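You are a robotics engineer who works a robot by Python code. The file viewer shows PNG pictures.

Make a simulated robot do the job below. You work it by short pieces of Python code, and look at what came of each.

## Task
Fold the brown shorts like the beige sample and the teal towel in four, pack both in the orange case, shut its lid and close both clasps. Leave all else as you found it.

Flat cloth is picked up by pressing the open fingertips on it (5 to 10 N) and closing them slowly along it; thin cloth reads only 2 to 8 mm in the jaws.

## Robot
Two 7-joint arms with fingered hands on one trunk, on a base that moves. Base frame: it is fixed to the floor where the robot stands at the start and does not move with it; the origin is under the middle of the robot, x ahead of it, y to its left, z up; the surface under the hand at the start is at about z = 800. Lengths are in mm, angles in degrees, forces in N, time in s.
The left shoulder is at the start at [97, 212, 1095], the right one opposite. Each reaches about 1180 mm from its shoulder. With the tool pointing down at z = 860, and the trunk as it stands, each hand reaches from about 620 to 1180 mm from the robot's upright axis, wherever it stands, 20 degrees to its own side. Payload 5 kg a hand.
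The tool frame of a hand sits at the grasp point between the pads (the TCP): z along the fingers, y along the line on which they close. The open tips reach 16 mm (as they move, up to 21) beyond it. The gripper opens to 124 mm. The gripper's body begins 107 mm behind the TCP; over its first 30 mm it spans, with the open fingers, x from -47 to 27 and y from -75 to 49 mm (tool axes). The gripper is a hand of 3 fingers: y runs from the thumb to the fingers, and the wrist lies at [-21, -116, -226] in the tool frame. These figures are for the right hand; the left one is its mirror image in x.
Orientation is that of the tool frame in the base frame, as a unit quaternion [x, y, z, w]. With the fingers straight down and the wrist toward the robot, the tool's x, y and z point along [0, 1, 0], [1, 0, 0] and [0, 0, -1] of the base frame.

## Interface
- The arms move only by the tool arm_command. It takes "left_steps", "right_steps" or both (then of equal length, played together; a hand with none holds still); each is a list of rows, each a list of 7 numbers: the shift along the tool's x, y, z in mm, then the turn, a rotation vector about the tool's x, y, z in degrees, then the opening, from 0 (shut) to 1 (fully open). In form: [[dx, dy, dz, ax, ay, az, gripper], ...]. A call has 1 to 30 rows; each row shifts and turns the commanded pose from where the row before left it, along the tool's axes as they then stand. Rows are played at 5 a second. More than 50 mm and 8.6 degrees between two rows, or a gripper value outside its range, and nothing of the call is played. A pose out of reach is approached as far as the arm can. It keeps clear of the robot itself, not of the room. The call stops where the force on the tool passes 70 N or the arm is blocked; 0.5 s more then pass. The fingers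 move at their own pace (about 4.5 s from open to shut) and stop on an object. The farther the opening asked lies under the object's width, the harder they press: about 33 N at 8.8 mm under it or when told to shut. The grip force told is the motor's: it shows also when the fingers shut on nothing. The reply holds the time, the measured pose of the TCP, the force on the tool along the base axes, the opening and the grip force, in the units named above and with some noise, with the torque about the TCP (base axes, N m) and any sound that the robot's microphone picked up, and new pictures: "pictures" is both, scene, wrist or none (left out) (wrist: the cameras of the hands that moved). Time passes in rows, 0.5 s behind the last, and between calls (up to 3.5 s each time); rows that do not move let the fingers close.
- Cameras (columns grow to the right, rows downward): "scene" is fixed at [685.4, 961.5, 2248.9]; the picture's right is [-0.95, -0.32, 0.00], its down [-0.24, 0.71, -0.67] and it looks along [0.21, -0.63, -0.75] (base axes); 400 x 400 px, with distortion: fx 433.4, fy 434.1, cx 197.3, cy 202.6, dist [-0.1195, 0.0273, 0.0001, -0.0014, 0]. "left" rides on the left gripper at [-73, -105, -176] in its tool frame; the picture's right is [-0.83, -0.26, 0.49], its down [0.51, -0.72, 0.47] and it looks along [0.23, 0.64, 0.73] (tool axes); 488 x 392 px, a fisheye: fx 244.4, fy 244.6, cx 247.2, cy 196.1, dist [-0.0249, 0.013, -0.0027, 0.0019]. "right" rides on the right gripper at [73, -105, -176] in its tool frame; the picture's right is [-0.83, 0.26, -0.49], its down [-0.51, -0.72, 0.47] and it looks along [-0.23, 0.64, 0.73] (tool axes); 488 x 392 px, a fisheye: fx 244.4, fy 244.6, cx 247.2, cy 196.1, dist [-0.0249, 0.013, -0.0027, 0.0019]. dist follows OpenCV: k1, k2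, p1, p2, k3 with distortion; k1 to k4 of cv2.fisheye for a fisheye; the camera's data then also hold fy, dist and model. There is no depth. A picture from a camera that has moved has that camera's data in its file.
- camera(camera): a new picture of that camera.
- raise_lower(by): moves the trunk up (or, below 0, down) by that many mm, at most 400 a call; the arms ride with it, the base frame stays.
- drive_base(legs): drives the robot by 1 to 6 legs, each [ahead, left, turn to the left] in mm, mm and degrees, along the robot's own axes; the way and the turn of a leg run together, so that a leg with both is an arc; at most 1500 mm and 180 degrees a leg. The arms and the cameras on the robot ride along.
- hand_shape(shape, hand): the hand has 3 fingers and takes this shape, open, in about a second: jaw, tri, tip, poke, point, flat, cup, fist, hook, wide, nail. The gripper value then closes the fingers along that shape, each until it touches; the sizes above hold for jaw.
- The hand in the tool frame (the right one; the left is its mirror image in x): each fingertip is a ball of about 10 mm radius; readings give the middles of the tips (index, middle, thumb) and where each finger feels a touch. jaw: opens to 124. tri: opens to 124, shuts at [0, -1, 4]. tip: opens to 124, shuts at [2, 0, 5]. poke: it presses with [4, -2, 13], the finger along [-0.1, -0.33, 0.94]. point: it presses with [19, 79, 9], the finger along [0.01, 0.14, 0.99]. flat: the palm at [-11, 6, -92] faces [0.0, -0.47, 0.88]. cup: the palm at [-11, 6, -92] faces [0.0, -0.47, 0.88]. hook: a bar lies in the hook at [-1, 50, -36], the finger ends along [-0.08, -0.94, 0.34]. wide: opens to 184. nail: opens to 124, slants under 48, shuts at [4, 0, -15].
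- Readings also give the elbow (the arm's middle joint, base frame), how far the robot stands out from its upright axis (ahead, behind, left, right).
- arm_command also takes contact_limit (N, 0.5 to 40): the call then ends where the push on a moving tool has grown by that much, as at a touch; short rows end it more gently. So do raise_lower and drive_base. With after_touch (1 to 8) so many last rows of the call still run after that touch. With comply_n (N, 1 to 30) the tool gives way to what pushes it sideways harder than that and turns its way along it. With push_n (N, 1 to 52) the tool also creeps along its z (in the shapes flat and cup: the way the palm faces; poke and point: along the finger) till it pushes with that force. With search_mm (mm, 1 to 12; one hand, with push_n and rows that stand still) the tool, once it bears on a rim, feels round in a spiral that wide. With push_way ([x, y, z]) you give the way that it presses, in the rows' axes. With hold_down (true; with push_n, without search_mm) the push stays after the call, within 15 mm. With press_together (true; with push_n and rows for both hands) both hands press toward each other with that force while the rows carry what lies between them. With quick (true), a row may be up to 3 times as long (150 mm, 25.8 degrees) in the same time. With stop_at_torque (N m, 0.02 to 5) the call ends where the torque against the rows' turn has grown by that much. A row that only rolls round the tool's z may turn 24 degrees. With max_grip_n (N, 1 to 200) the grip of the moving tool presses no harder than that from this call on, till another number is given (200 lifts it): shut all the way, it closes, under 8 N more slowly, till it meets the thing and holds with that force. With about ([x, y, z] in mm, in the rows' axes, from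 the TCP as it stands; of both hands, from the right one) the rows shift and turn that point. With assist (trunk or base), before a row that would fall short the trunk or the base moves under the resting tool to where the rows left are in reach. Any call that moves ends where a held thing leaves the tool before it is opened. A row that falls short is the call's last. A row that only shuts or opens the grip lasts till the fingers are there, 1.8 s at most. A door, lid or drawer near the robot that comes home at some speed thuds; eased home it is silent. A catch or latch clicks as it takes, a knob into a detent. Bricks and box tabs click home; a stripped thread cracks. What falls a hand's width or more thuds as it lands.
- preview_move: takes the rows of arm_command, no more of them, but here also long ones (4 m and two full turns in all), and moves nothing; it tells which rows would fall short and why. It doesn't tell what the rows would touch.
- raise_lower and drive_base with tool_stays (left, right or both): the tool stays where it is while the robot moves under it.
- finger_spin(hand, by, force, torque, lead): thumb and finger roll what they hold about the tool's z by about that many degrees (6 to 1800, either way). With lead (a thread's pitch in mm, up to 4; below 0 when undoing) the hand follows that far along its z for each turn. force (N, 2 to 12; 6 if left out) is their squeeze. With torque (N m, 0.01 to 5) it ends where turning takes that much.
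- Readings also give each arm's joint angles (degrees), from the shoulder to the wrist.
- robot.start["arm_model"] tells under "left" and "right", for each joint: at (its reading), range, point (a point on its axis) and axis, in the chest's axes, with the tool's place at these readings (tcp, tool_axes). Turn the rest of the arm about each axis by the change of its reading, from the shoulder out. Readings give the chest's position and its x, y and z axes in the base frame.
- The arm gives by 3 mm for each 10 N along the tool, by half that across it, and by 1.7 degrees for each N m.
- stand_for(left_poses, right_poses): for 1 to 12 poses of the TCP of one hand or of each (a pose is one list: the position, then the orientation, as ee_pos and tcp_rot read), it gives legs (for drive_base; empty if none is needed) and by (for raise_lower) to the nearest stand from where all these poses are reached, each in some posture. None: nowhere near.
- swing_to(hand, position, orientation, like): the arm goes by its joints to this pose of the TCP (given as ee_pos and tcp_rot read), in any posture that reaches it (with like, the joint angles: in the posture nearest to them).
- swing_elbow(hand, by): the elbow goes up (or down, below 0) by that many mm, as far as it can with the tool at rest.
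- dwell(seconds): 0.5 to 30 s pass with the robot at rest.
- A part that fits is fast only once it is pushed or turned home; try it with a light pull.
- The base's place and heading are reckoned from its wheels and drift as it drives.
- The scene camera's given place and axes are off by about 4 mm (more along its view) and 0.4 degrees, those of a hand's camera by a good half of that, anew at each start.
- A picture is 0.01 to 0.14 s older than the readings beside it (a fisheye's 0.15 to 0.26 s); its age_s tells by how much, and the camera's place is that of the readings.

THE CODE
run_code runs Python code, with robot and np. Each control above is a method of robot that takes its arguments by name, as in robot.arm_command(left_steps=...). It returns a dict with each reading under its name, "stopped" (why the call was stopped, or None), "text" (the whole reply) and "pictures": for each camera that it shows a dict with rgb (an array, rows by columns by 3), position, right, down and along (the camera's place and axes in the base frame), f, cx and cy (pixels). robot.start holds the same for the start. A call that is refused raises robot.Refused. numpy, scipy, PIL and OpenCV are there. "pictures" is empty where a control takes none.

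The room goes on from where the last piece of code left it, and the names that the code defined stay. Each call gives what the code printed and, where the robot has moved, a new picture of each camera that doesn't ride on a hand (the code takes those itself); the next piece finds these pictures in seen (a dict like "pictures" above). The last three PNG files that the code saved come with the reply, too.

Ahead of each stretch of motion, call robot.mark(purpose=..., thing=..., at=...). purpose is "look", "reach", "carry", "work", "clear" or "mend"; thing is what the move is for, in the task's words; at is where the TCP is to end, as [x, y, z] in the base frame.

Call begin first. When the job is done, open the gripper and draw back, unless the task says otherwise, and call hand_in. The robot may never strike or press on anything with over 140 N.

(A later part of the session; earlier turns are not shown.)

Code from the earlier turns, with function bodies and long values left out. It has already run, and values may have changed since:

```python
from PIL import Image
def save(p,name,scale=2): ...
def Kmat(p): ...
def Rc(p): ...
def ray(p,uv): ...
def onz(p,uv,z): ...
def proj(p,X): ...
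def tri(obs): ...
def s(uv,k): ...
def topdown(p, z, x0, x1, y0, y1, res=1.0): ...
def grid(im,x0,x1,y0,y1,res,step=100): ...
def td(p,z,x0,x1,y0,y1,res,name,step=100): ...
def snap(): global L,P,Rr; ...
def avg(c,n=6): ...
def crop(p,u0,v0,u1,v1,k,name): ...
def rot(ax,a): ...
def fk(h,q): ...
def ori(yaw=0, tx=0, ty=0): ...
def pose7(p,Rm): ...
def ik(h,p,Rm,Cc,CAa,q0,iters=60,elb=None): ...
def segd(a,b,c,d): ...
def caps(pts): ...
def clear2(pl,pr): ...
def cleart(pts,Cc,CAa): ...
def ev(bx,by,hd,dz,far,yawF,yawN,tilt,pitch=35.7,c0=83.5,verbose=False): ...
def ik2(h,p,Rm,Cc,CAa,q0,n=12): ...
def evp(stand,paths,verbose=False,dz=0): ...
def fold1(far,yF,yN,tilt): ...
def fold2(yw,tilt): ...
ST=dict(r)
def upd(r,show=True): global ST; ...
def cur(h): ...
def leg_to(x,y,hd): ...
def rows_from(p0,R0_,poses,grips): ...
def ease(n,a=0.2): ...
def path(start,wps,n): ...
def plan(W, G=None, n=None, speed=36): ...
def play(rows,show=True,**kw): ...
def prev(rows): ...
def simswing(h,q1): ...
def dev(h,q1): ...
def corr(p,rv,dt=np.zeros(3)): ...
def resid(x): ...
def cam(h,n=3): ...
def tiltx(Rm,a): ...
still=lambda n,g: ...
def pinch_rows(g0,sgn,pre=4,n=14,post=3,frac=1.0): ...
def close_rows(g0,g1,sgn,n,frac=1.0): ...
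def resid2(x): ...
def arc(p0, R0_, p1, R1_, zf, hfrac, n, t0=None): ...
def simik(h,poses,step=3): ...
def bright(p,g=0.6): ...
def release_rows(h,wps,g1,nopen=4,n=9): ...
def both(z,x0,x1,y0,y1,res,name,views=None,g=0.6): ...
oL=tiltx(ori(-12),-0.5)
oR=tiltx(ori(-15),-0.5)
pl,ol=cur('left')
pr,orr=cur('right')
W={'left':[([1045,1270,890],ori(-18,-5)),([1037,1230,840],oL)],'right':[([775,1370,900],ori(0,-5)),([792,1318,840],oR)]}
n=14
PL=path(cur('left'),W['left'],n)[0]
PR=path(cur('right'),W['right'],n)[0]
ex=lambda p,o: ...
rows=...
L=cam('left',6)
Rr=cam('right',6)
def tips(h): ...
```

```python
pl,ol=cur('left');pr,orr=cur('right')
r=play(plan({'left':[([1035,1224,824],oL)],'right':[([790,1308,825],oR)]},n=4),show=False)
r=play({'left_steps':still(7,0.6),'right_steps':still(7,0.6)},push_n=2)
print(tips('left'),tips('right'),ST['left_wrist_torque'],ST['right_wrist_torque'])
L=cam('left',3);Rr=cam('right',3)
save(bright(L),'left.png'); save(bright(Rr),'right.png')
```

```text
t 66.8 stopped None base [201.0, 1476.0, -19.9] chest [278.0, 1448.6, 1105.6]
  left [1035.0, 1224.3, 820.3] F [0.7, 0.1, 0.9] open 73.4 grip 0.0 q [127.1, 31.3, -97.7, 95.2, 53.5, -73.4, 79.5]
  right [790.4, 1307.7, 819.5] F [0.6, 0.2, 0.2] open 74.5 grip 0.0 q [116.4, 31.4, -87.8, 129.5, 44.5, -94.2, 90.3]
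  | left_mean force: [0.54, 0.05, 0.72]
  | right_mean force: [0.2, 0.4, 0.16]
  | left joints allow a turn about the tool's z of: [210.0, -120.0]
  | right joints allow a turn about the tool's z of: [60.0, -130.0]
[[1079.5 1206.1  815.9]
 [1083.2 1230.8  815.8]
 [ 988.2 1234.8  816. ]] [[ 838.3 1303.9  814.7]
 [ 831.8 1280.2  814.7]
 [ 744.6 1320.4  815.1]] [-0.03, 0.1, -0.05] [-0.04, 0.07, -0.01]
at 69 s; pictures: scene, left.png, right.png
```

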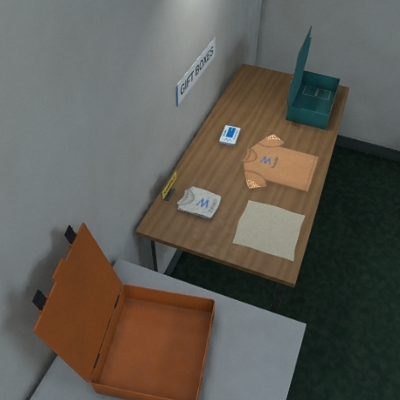

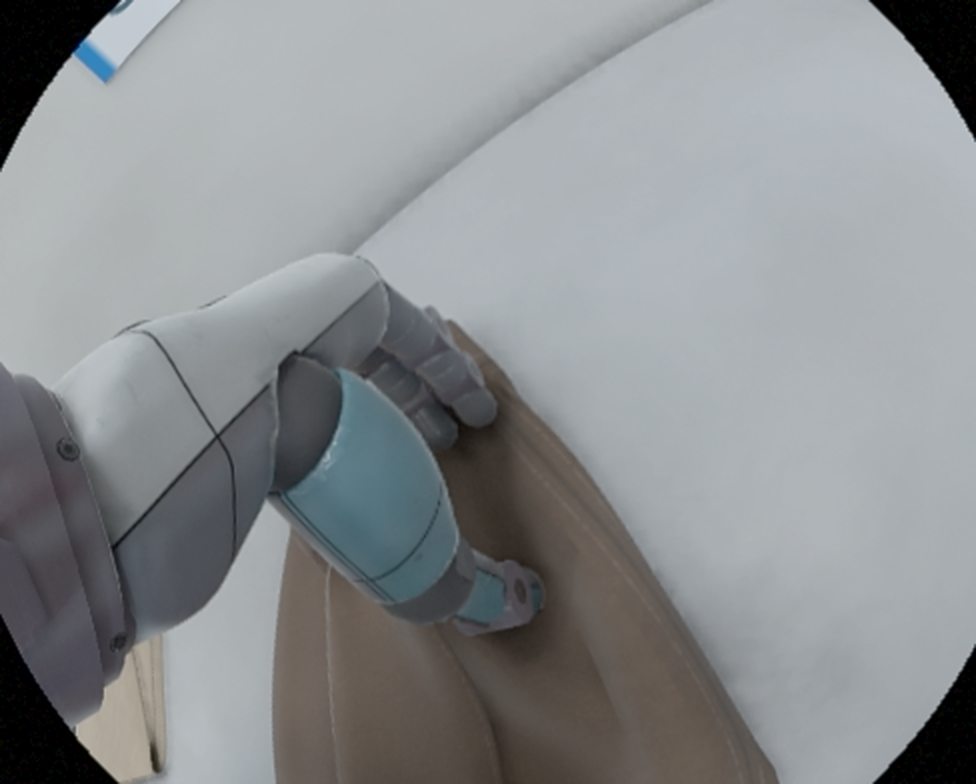

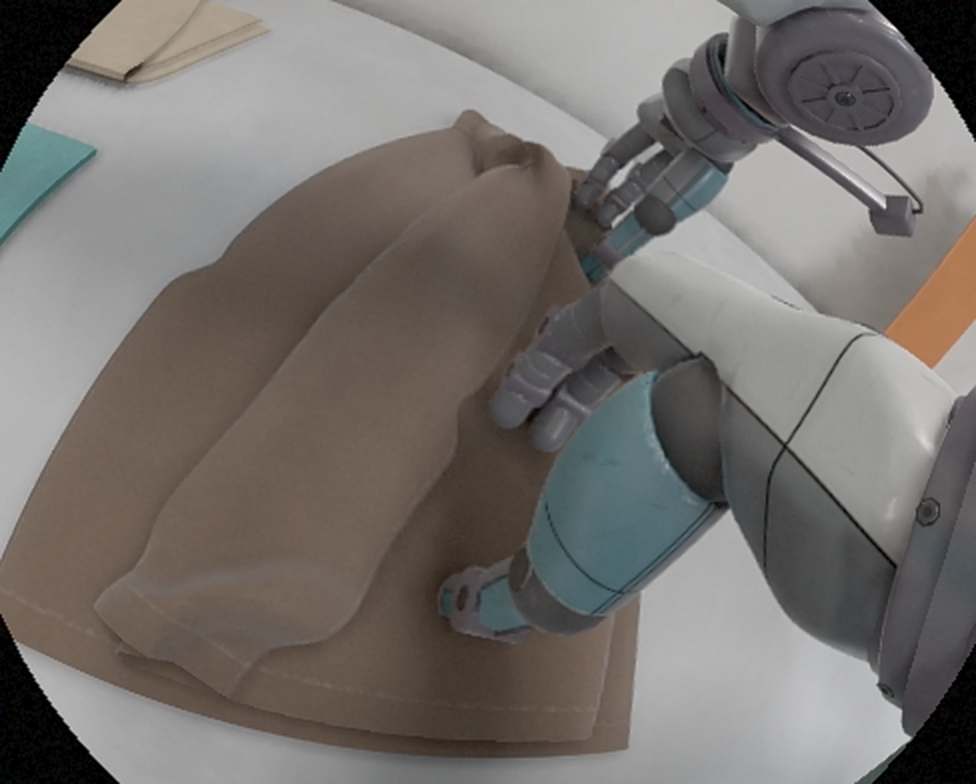

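```python
robot.mark(purpose="mend",thing="brown shorts",at=[838,1472,830])
pl,ol=cur('left');pr,orr=cur('right')
dL=np.array([0.3,0.954,0]);dR=np.array([0.28,0.96,0])
PL=[(pl+[0,0,2.8]+dL*d,oL) for d in [0,4,12,22,33,44,55,66,77,86]]; PR=[(pr+[0,0,2.3]+dR*d,oR) for d in [0,4,12,22,33,44,55,66,77,86]]
r=play({'left_steps':rows_from(pl,ol,PL,[0.6]*10),'right_steps':rows_from(pr,orr,PR,[0.6]*10)})
L=cam('left',3);Rr=cam('right',3)
save(bright(L),'left.png'); save(bright(Rr),'right.png'); both(808,620,1220,1130,1560,0.6,'td.png')
```

```text
t 72.2 stopped None base [201.0, 1476.0, -19.9] chest [278.0, 1448.6, 1105.9]
  left [1061.4, 1306.7, 822.3] F [0.0, -0.7, 0.5] open 73.4 grip 0.2 q [127.0, 40.5, -97.5, 98.8, 53.6, -70.1, 75.1]
  right [814.8, 1390.2, 822.2] F [-0.1, 0.3, 0.2] open 74.5 grip 0.1 q [116.4, 19.8, -87.8, 123.2, 44.6, -98.2, 93.9]
  | left joints allow a turn about the tool's z of: [210.0, -120.0]
  | right joints allow a turn about the tool's z of: [50.0, -130.0]
at 73 s; pictures: scene, left.png, right.png, td.png
```

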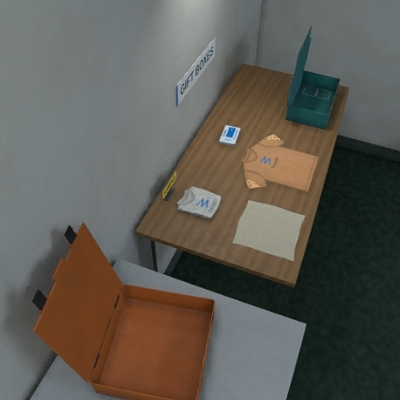

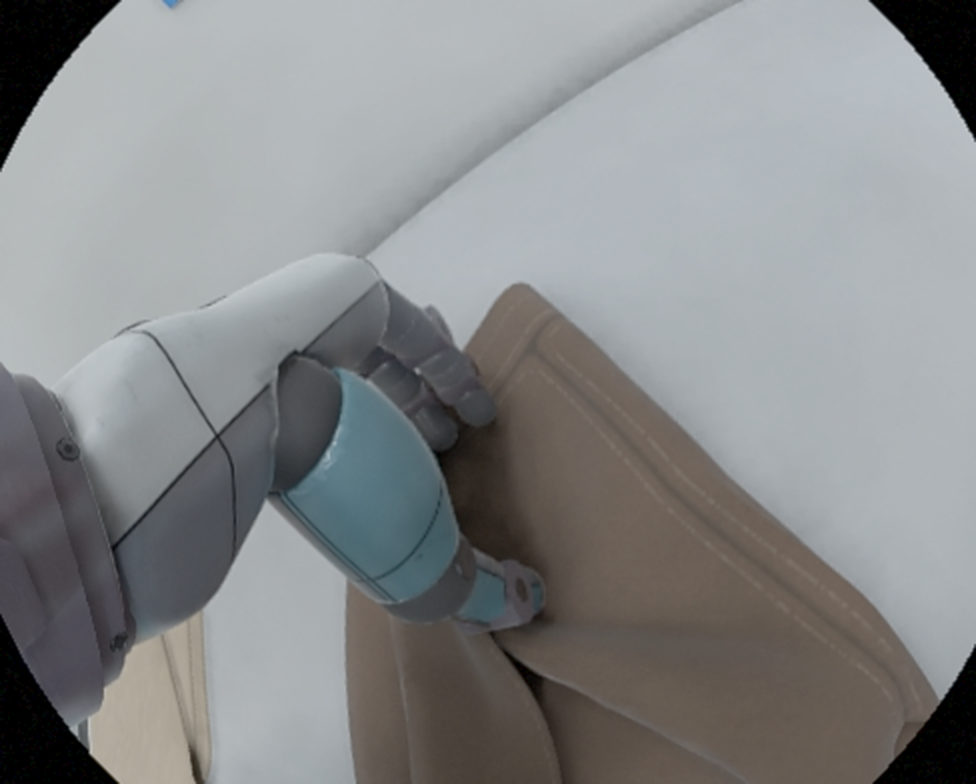

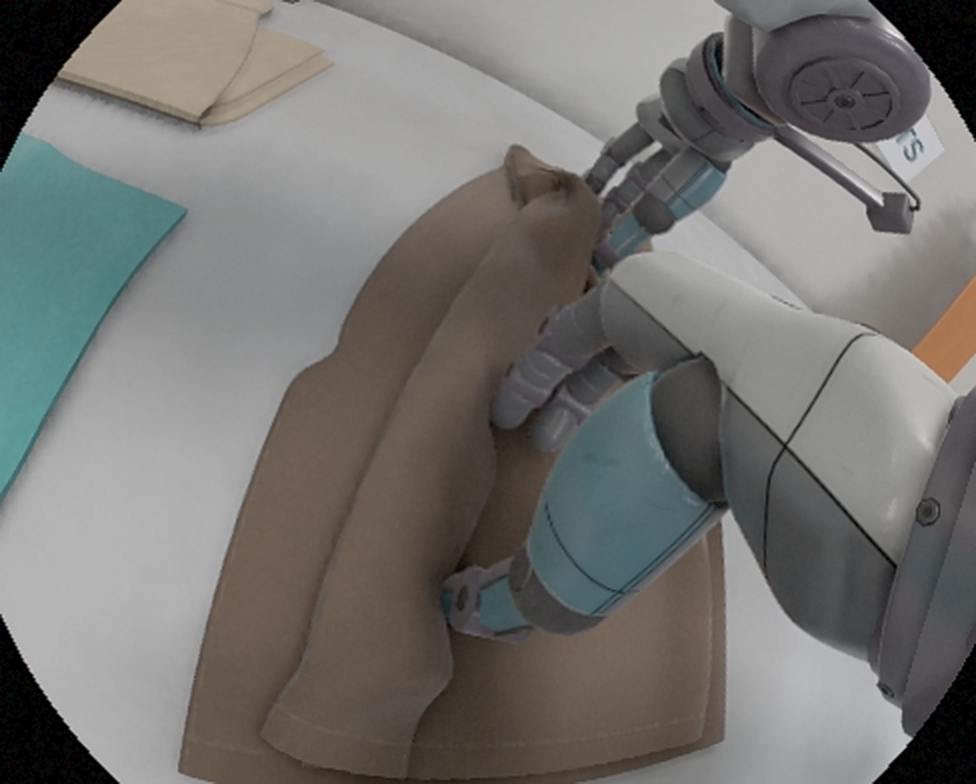

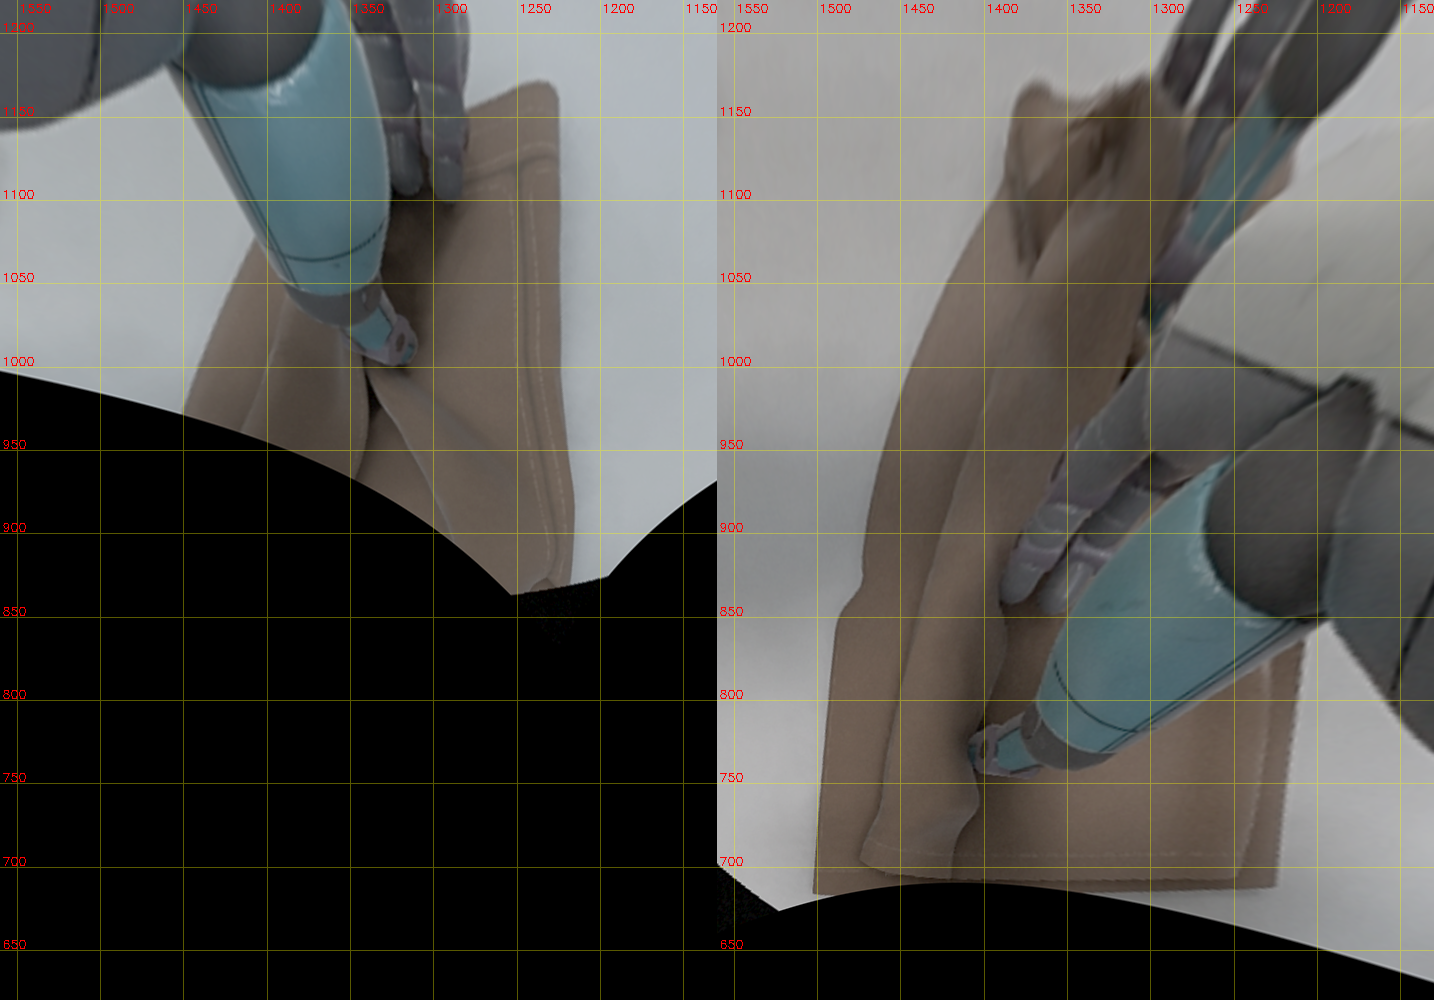

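```python
pl,ol=cur('left');pr,orr=cur('right')
PL=[(pl+[0,0,z]+dL*d,oL) for d,z in [(-2,5),(-2,9),(4,9),(14,9),(25,9),(36,9),(47,9),(56,9)]]; PR=[(pr+[0,0,z]+dR*d,oR) for d,z in [(0,0),(3,0),(10,0.5),(20,1),(30,1),(40,1.5),(50,2),(56,2)]]
r=play({'left_steps':rows_from(pl,ol,PL,[0.6]*8),'right_steps':rows_from(pr,orr,PR,[0.6]*8)})
L=cam('left',3);Rr=cam('right',3)
save(bright(L),'left.png'); save(bright(Rr),'right.png'); both(808,620,1220,1130,1560,0.6,'td.png')
```

```text
t 74.9 stopped None base [201.0, 1476.0, -19.9] chest [277.8, 1448.6, 1106.6]
  left [1078.1, 1360.2, 831.3] F [0.3, -0.6, 0.2] open 73.8 grip 0.0 q [127.8, 45.7, -97.6, 99.7, 55.2, -68.4, 70.7]
  right [829.4, 1444.1, 824.6] F [0.2, 0.0, 0.4] open 74.5 grip 0.1 q [116.6, 12.7, -87.8, 118.2, 44.8, -99.3, 95.2]
  | left joints allow a turn about the tool's z of: [210.0, -130.0]
  | right joints allow a turn about the tool's z of: [50.0, -130.0]
at 75 s; pictures: scene, left.png, right.png, td.png
```

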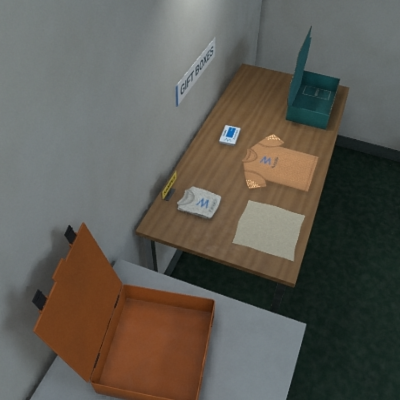

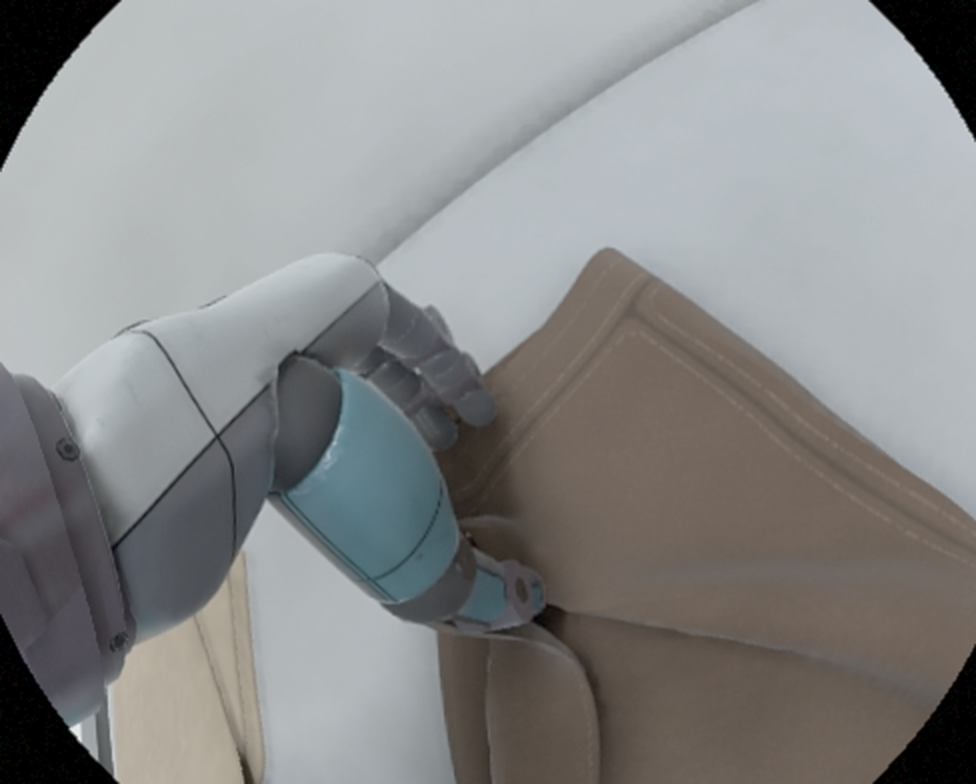

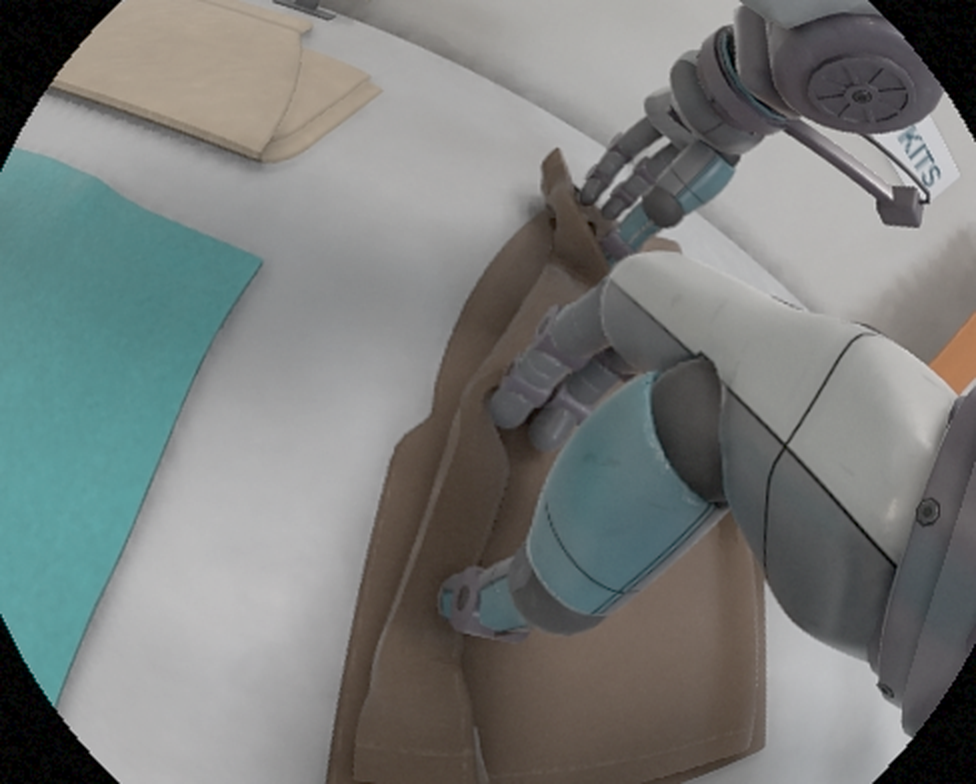

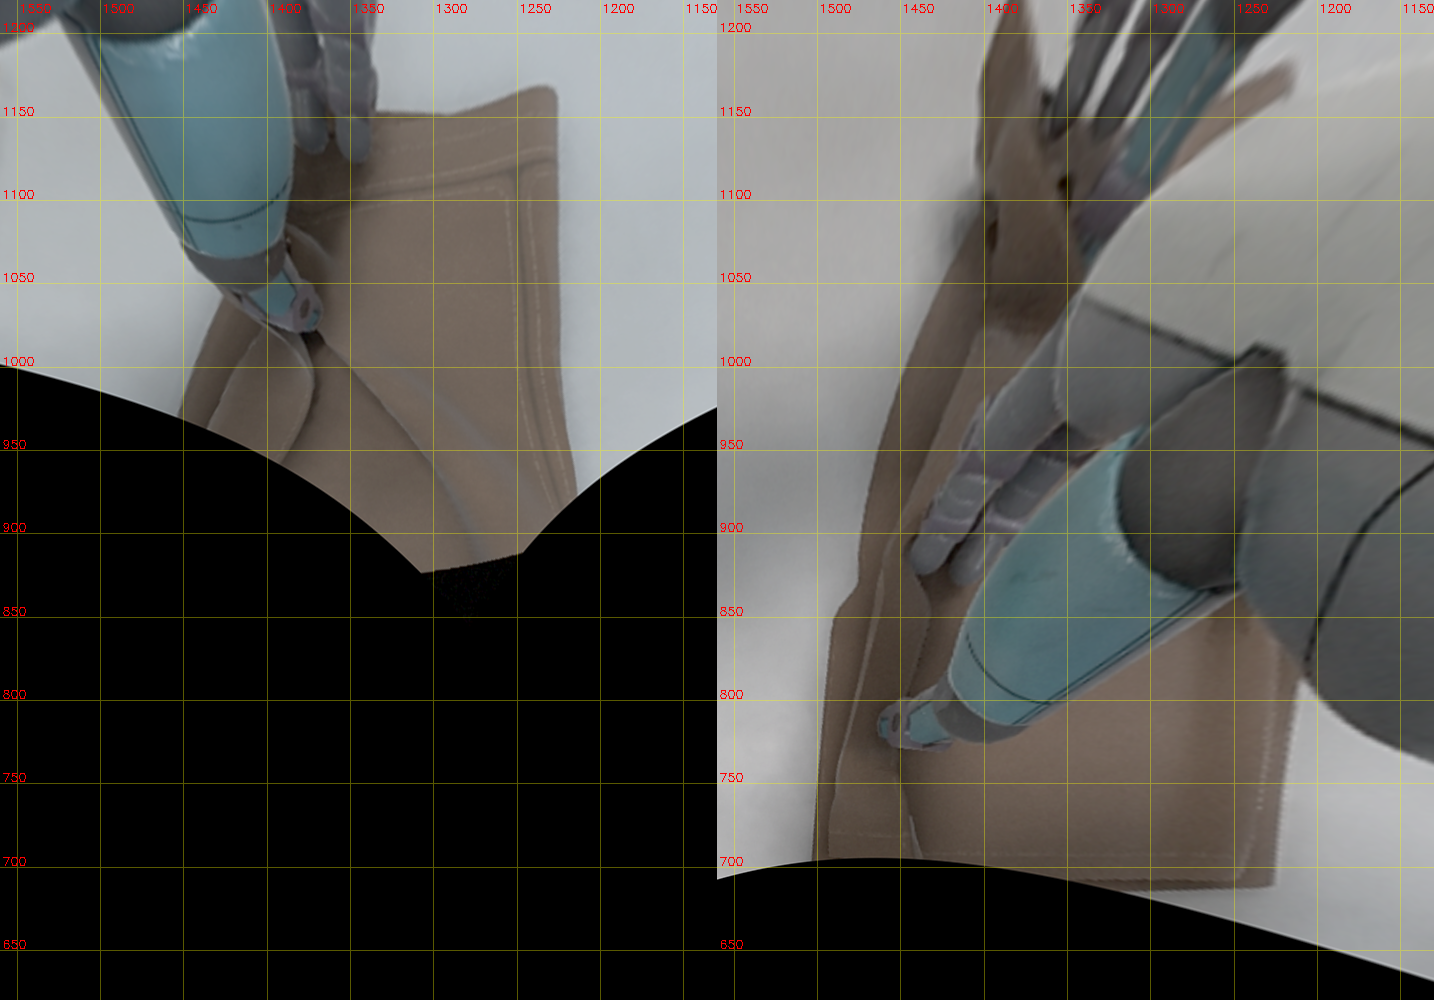

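```python
pl,ol=cur('left');pr,orr=cur('right')
PL=[(pl+[0,0,z]+dL*d,oL) for d,z in [(5,0),(15,0),(27,0),(39,0),(51,0),(63,0),(74,2),(84,8),(90,20),(92,32)]]; PR=[(pr+[0,0,z]+dR*d,oR) for d,z in [(5,-1),(15,-1.5),(27,-1.5),(39,-1.5),(51,-1.5),(63,-1),(74,1),(84,8),(90,20),(92,32)]]
r=play({'left_steps':rows_from(pl,ol,PL,[0.6]*10),'right_steps':rows_from(pr,orr,PR,[0.6]*10)})
L=cam('left',3);Rr=cam('right',3)
save(bright(L),'left.png'); save(bright(Rr),'right.png'); both(808,620,1220,1150,1580,0.6,'td.png')
```

```text
t 77.8 stopped None base [201.0, 1475.9, -19.9] chest [278.3, 1448.6, 1105.8]
  left [1105.4, 1448.6, 862.8] F [0.6, -0.2, 0.0] open 73.8 grip 0.0 q [130.7, 54.1, -97.4, 100.3, 59.4, -65.7, 62.5]
  right [855.6, 1532.1, 856.5] F [0.7, 0.6, -0.1] open 74.5 grip 0.0 q [118.8, 1.3, -85.9, 108.8, 47.1, -101.8, 95.7]
  | left joints allow a turn about the tool's z of: [140.0, -130.0]
  | right joints allow a turn about the tool's z of: [30.0, -130.0]
at 78 s; pictures: scene, left.png, right.png, td.png
```

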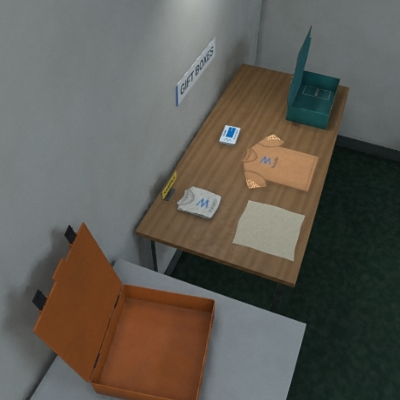

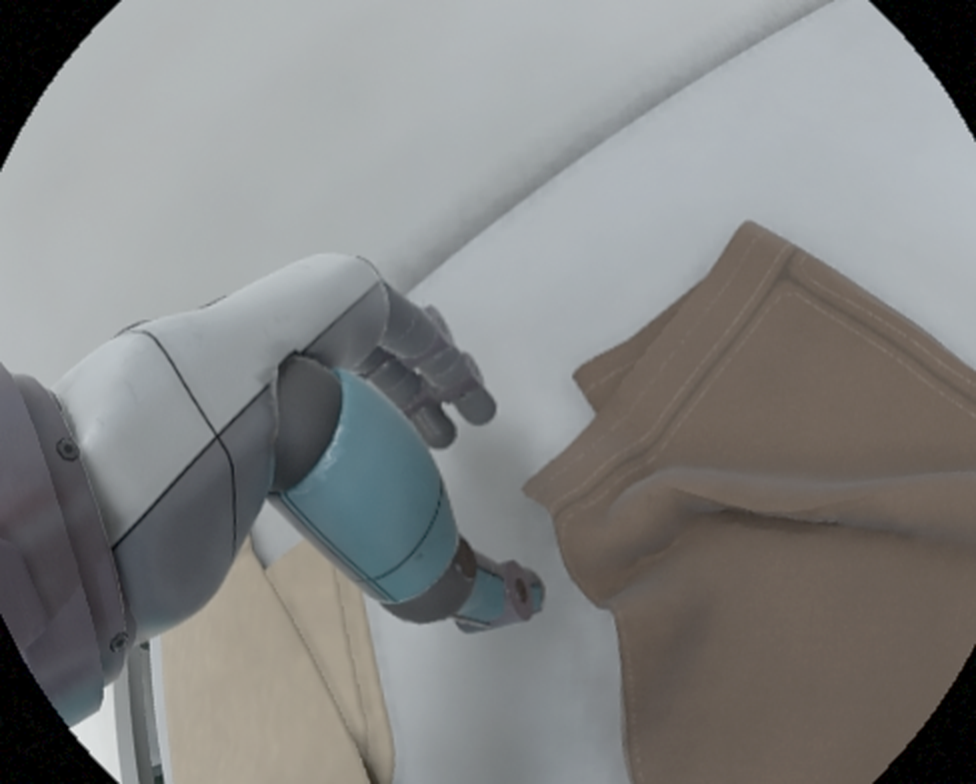

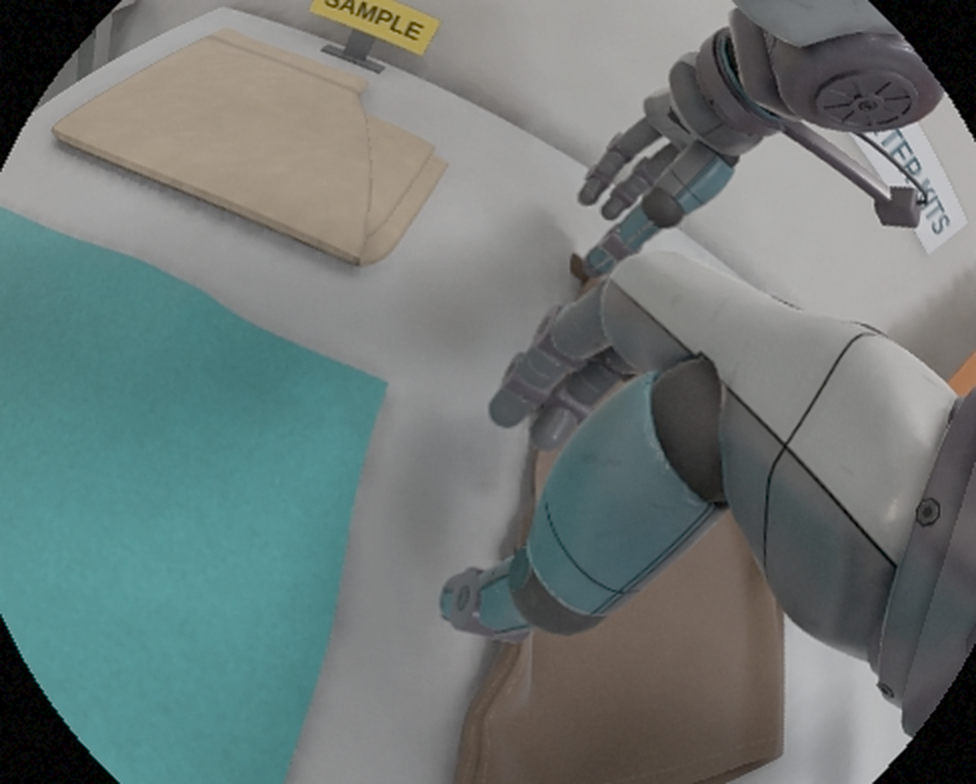

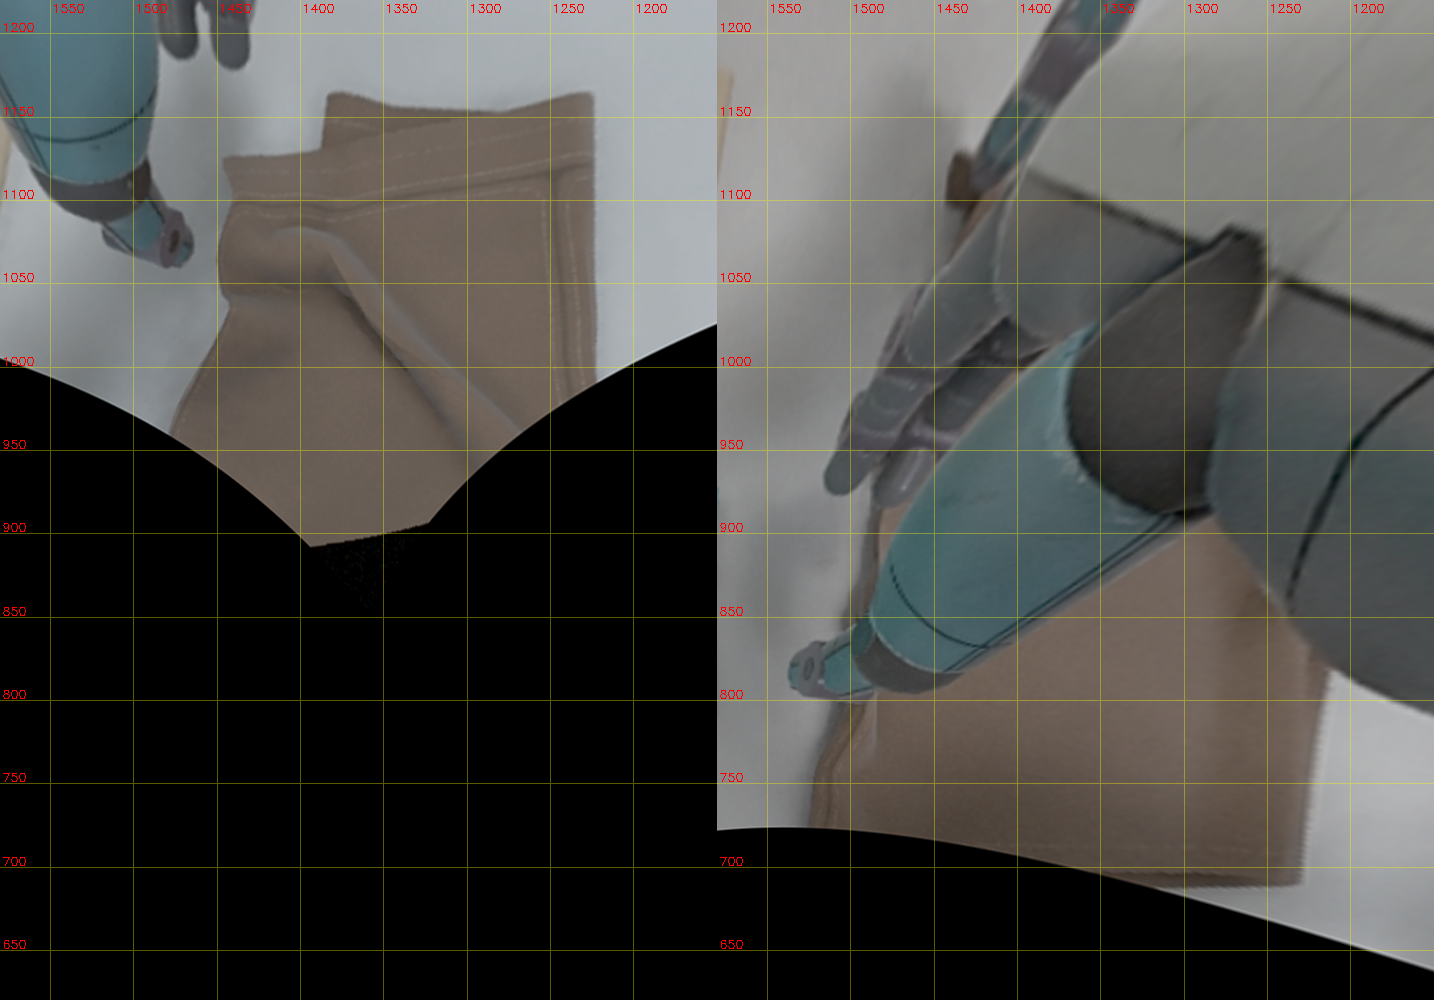

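```python
robot.mark(purpose="mend",thing="brown shorts",at=[1122,1338,823])
oL=tiltx(ori(-78),-0.5)
rows=plan({'left':[([1112,1395,872],ori(-45)),([1122,1338,846],oL)]},{'left':0.87},n=14); o=prev(rows)
if 'every row is in reach' in o['text']:
    r=play(rows); print(tips('left'))
    L=cam('left',4);Rr=cam('right',3)
    save(bright(L),'left.png'); both(808,620,1220,1150,1580,0.6,'td.png')
```

```text
14 rows; every row is in reach
left fingertips at the last pose, as now bent (base frame): [[1123.0, 1290.0, 842.0], [1147.0, 1296.0, 842.0], [1112.0, 1385.0, 842.0]]
t 81.0 stopped None base [201.0, 1476.0, -19.9] chest [278.1, 1448.7, 1105.6]
  left [1122.6, 1338.1, 845.9] F [0.8, -0.1, 0.1] open 107.6 grip 0.2 q [122.4, 41.9, -87.3, 74.7, 105.7, -56.3, -31.2]
  right [855.4, 1532.3, 856.6] F [0.1, 0.4, -0.1] open 74.5 grip 0.0 q [118.8, 1.3, -85.9, 108.8, 47.1, -101.8, 95.7]
  | left joints allow a turn about the tool's z of: [30.0, -140.0]
[[1127.3 1273.4  842.2]
 [1151.1 1279.5  841.8]
 [1109.6 1401.6  841.2]]
at 81 s; pictures: scene, left.png, td.png
```

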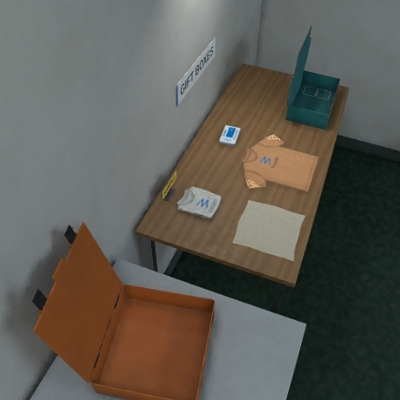

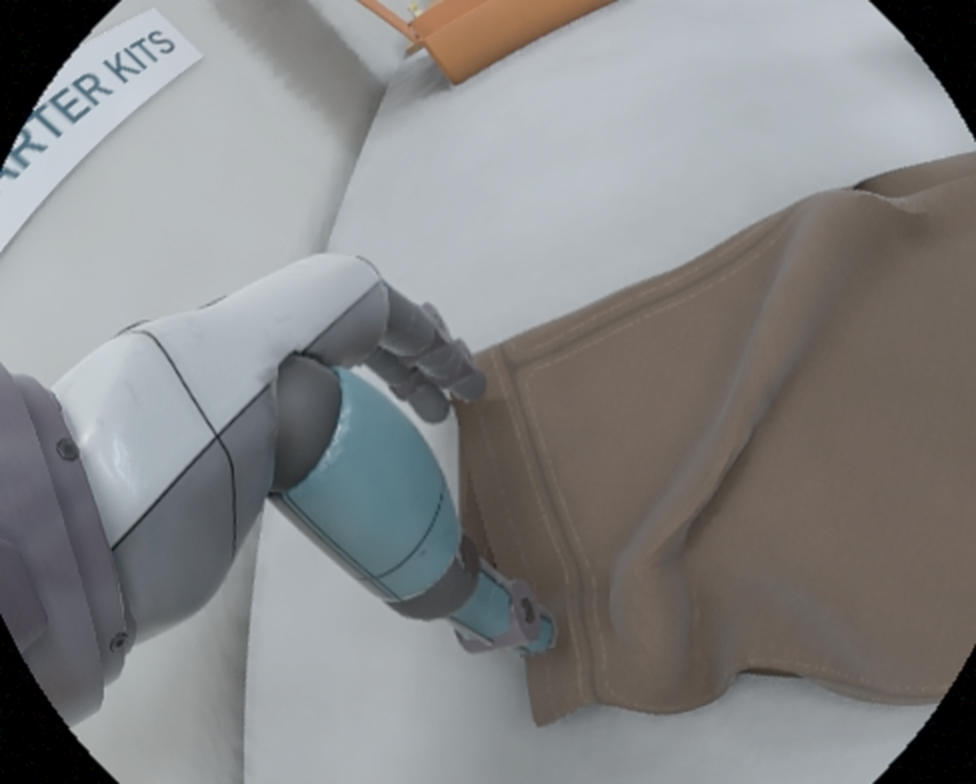

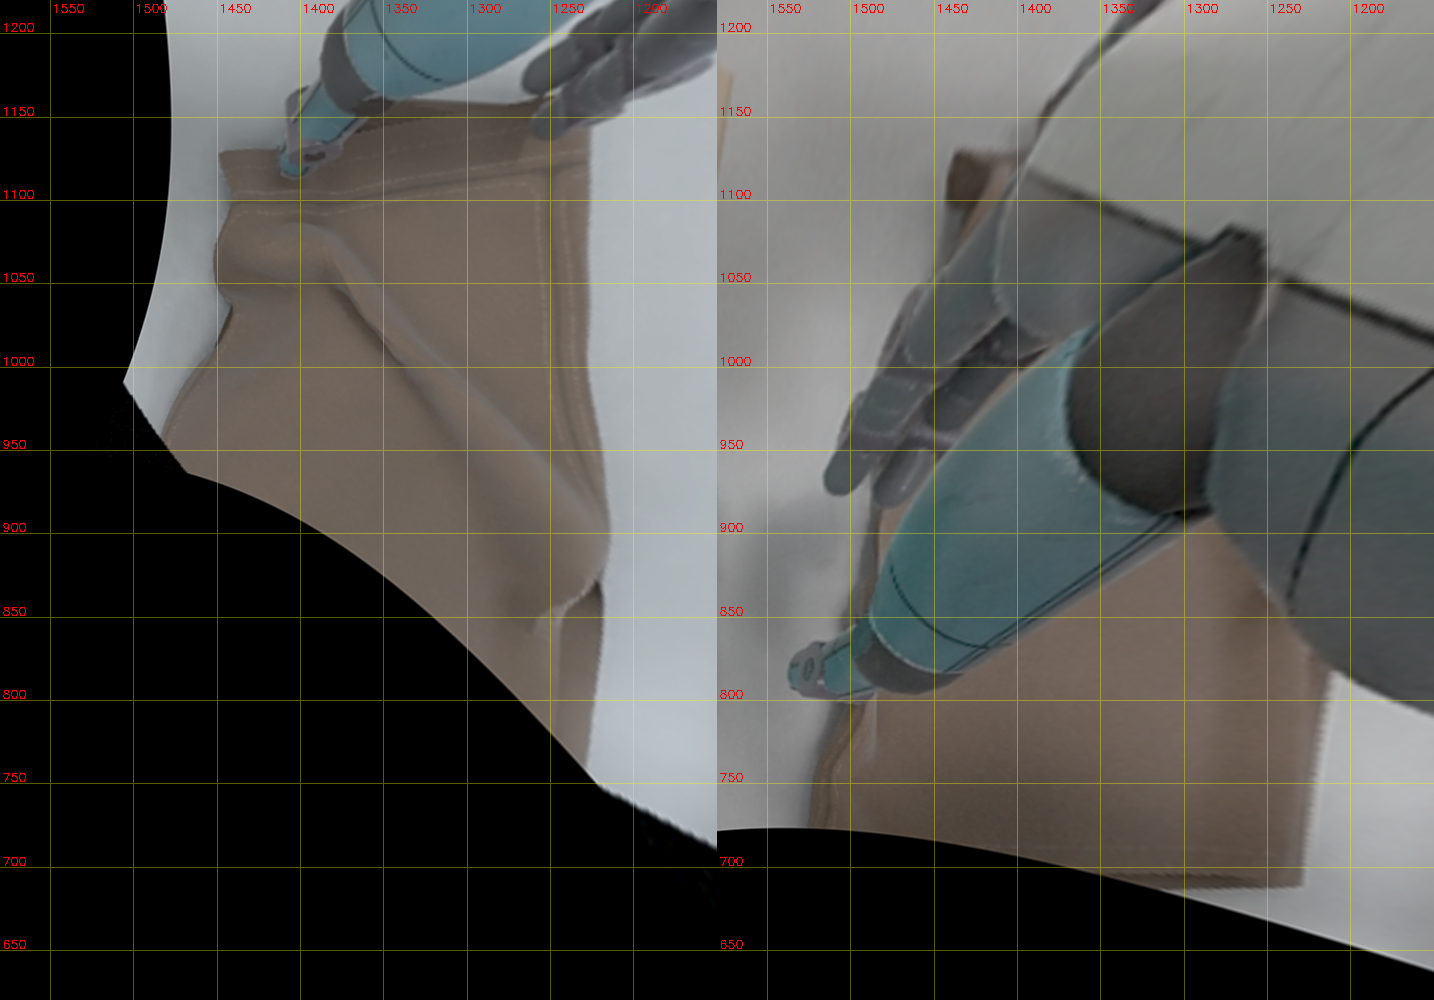

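```python
oL=tiltx(ori(-82),-0.5)
r=play(plan({'left':[([1121,1327,834],oL),([1121,1325,821.5],oL)]},{'left':0.6},n=8))
print(tips('left'))
piv=np.array([870,1235,0.]); p0=np.array([1121,1325,821.5])
def swing(a): 
    Z=rot([0,0,1],np.radians(a)); return (piv+Z@(p0-piv),Z@oL)
r=play({'left_steps':rows_from(*cur('left'),[swing(-a) for a in (0.5,1.5,3,4.5,6,7)],[0.6]*6)})
L=cam('left',4);Rr=cam('right',3)
save(bright(L),'left.png'); both(808,620,1220,1150,1580,0.6,'td.png')
```

```text
t 83.1 stopped None base [201.0, 1475.9, -19.9] chest [277.9, 1448.7, 1105.7]
  left [1120.3, 1324.7, 822.5] F [0.4, -0.6, 0.6] open 71.3 grip 14.9 q [120.0, 39.9, -85.9, 72.1, 107.0, -57.1, -36.2]
  right [855.3, 1532.2, 856.7] F [-0.1, 0.2, 0.0] open 74.5 grip 0.0 q [118.8, 1.3, -85.9, 108.8, 47.1, -101.8, 95.7]
  | left joints allow a turn about the tool's z of: [20.0, -120.0]
[[1118.9 1279.7  817.6]
 [1141.3 1282.1  818. ]
 [1113.8 1370.4  818.2]]
t 85.2 stopped None base [201.0, 1476.0, -19.9] chest [277.9, 1448.8, 1105.7]
  left [1130.1, 1293.3, 821.6] F [0.3, 0.1, 0.5] open 37.4 grip 0.4 q [119.9, 34.1, -85.1, 64.0, 110.7, -61.5, -45.9]
  right [855.2, 1532.3, 856.7] F [0.1, 0.4, -0.1] open 74.5 grip 0.1 q [118.8, 1.3, -85.9, 108.8, 47.1, -101.8, 95.7]
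  | left joints allow a turn about the tool's z of: [0.0, -130.0]
at 85 s; pictures: scene, left.png, td.png
```

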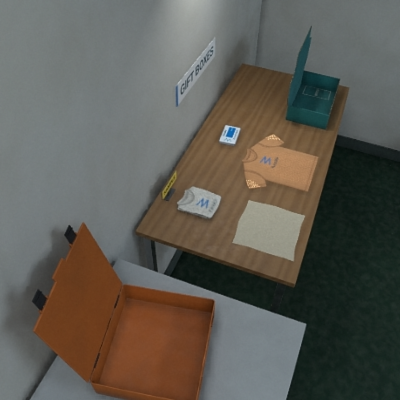

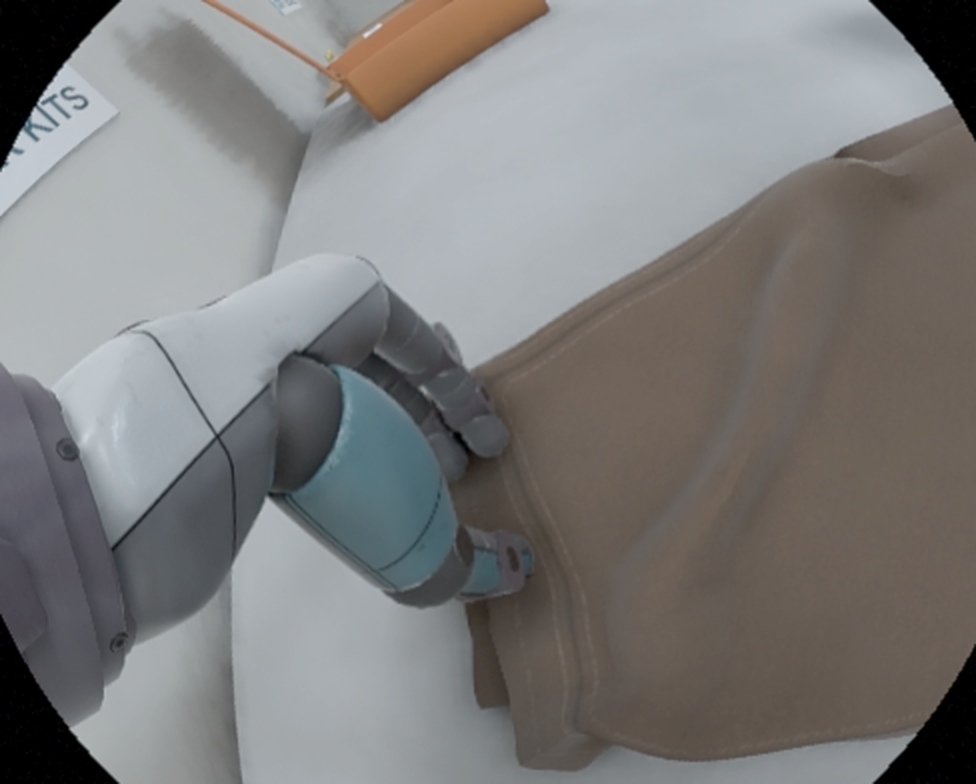

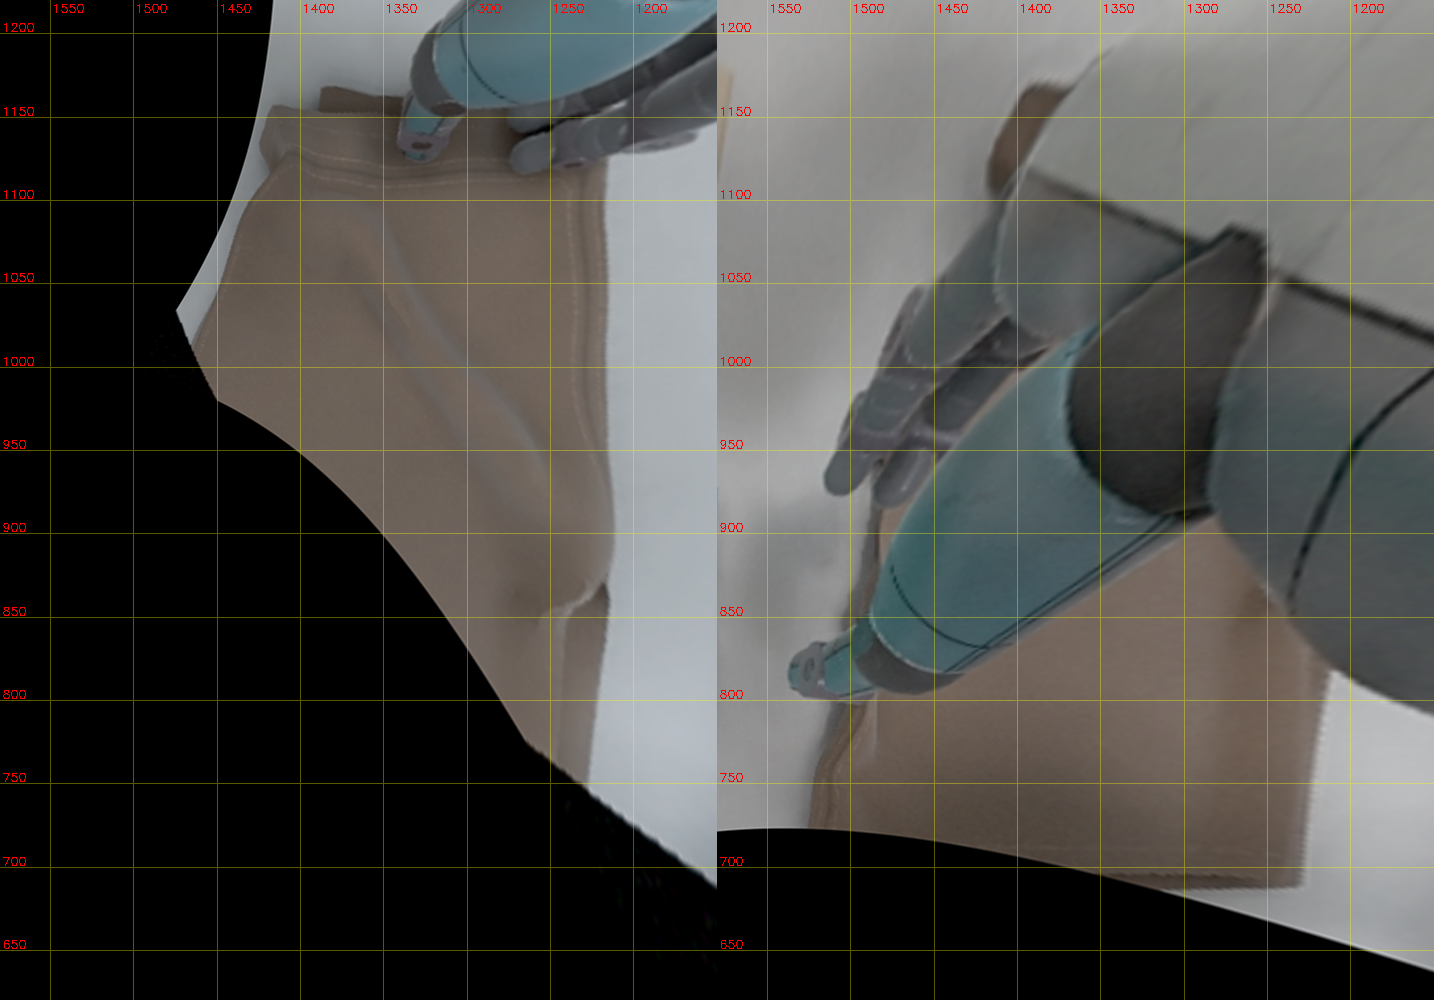

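```python
pl,ol=cur('left'); print(tips('left'))
PL=[(pl+np.array([7,-28,0])*f+[0,0,-0.3],rot([0,0,1],np.radians(-2*f))@ol) for f in (0.1,0.3,0.55,0.8,1)]
r=play({'left_steps':rows_from(pl,ol,PL,[0.32]*5)})
L=cam('left',4)
save(bright(L),'left.png'); both(808,620,1220,1150,1580,0.6,'td.png',views=[L])
```

```text
[[1121.4 1266.4  816.7]
 [1145.9 1268.7  816.6]
 [1129.6 1325.   818.3]]
t 87.7 stopped None base [201.0, 1475.9, -19.9] chest [277.9, 1448.5, 1105.5]
  left [1137.3, 1265.2, 821.2] F [0.0, 0.0, 0.5] open 38.2 grip 0.1 q [104.9, 24.2, -50.1, 58.6, 83.9, -78.5, -46.8]
  right [855.2, 1532.1, 856.6] F [0.0, 0.5, -0.1] open 74.5 grip 0.1 q [118.8, 1.3, -85.9, 108.8, 47.1, -101.8, 95.7]
  | left joints allow a turn about the tool's z of: [0.0, -40.0]
at 88 s; pictures: scene, left.png, td.png
```

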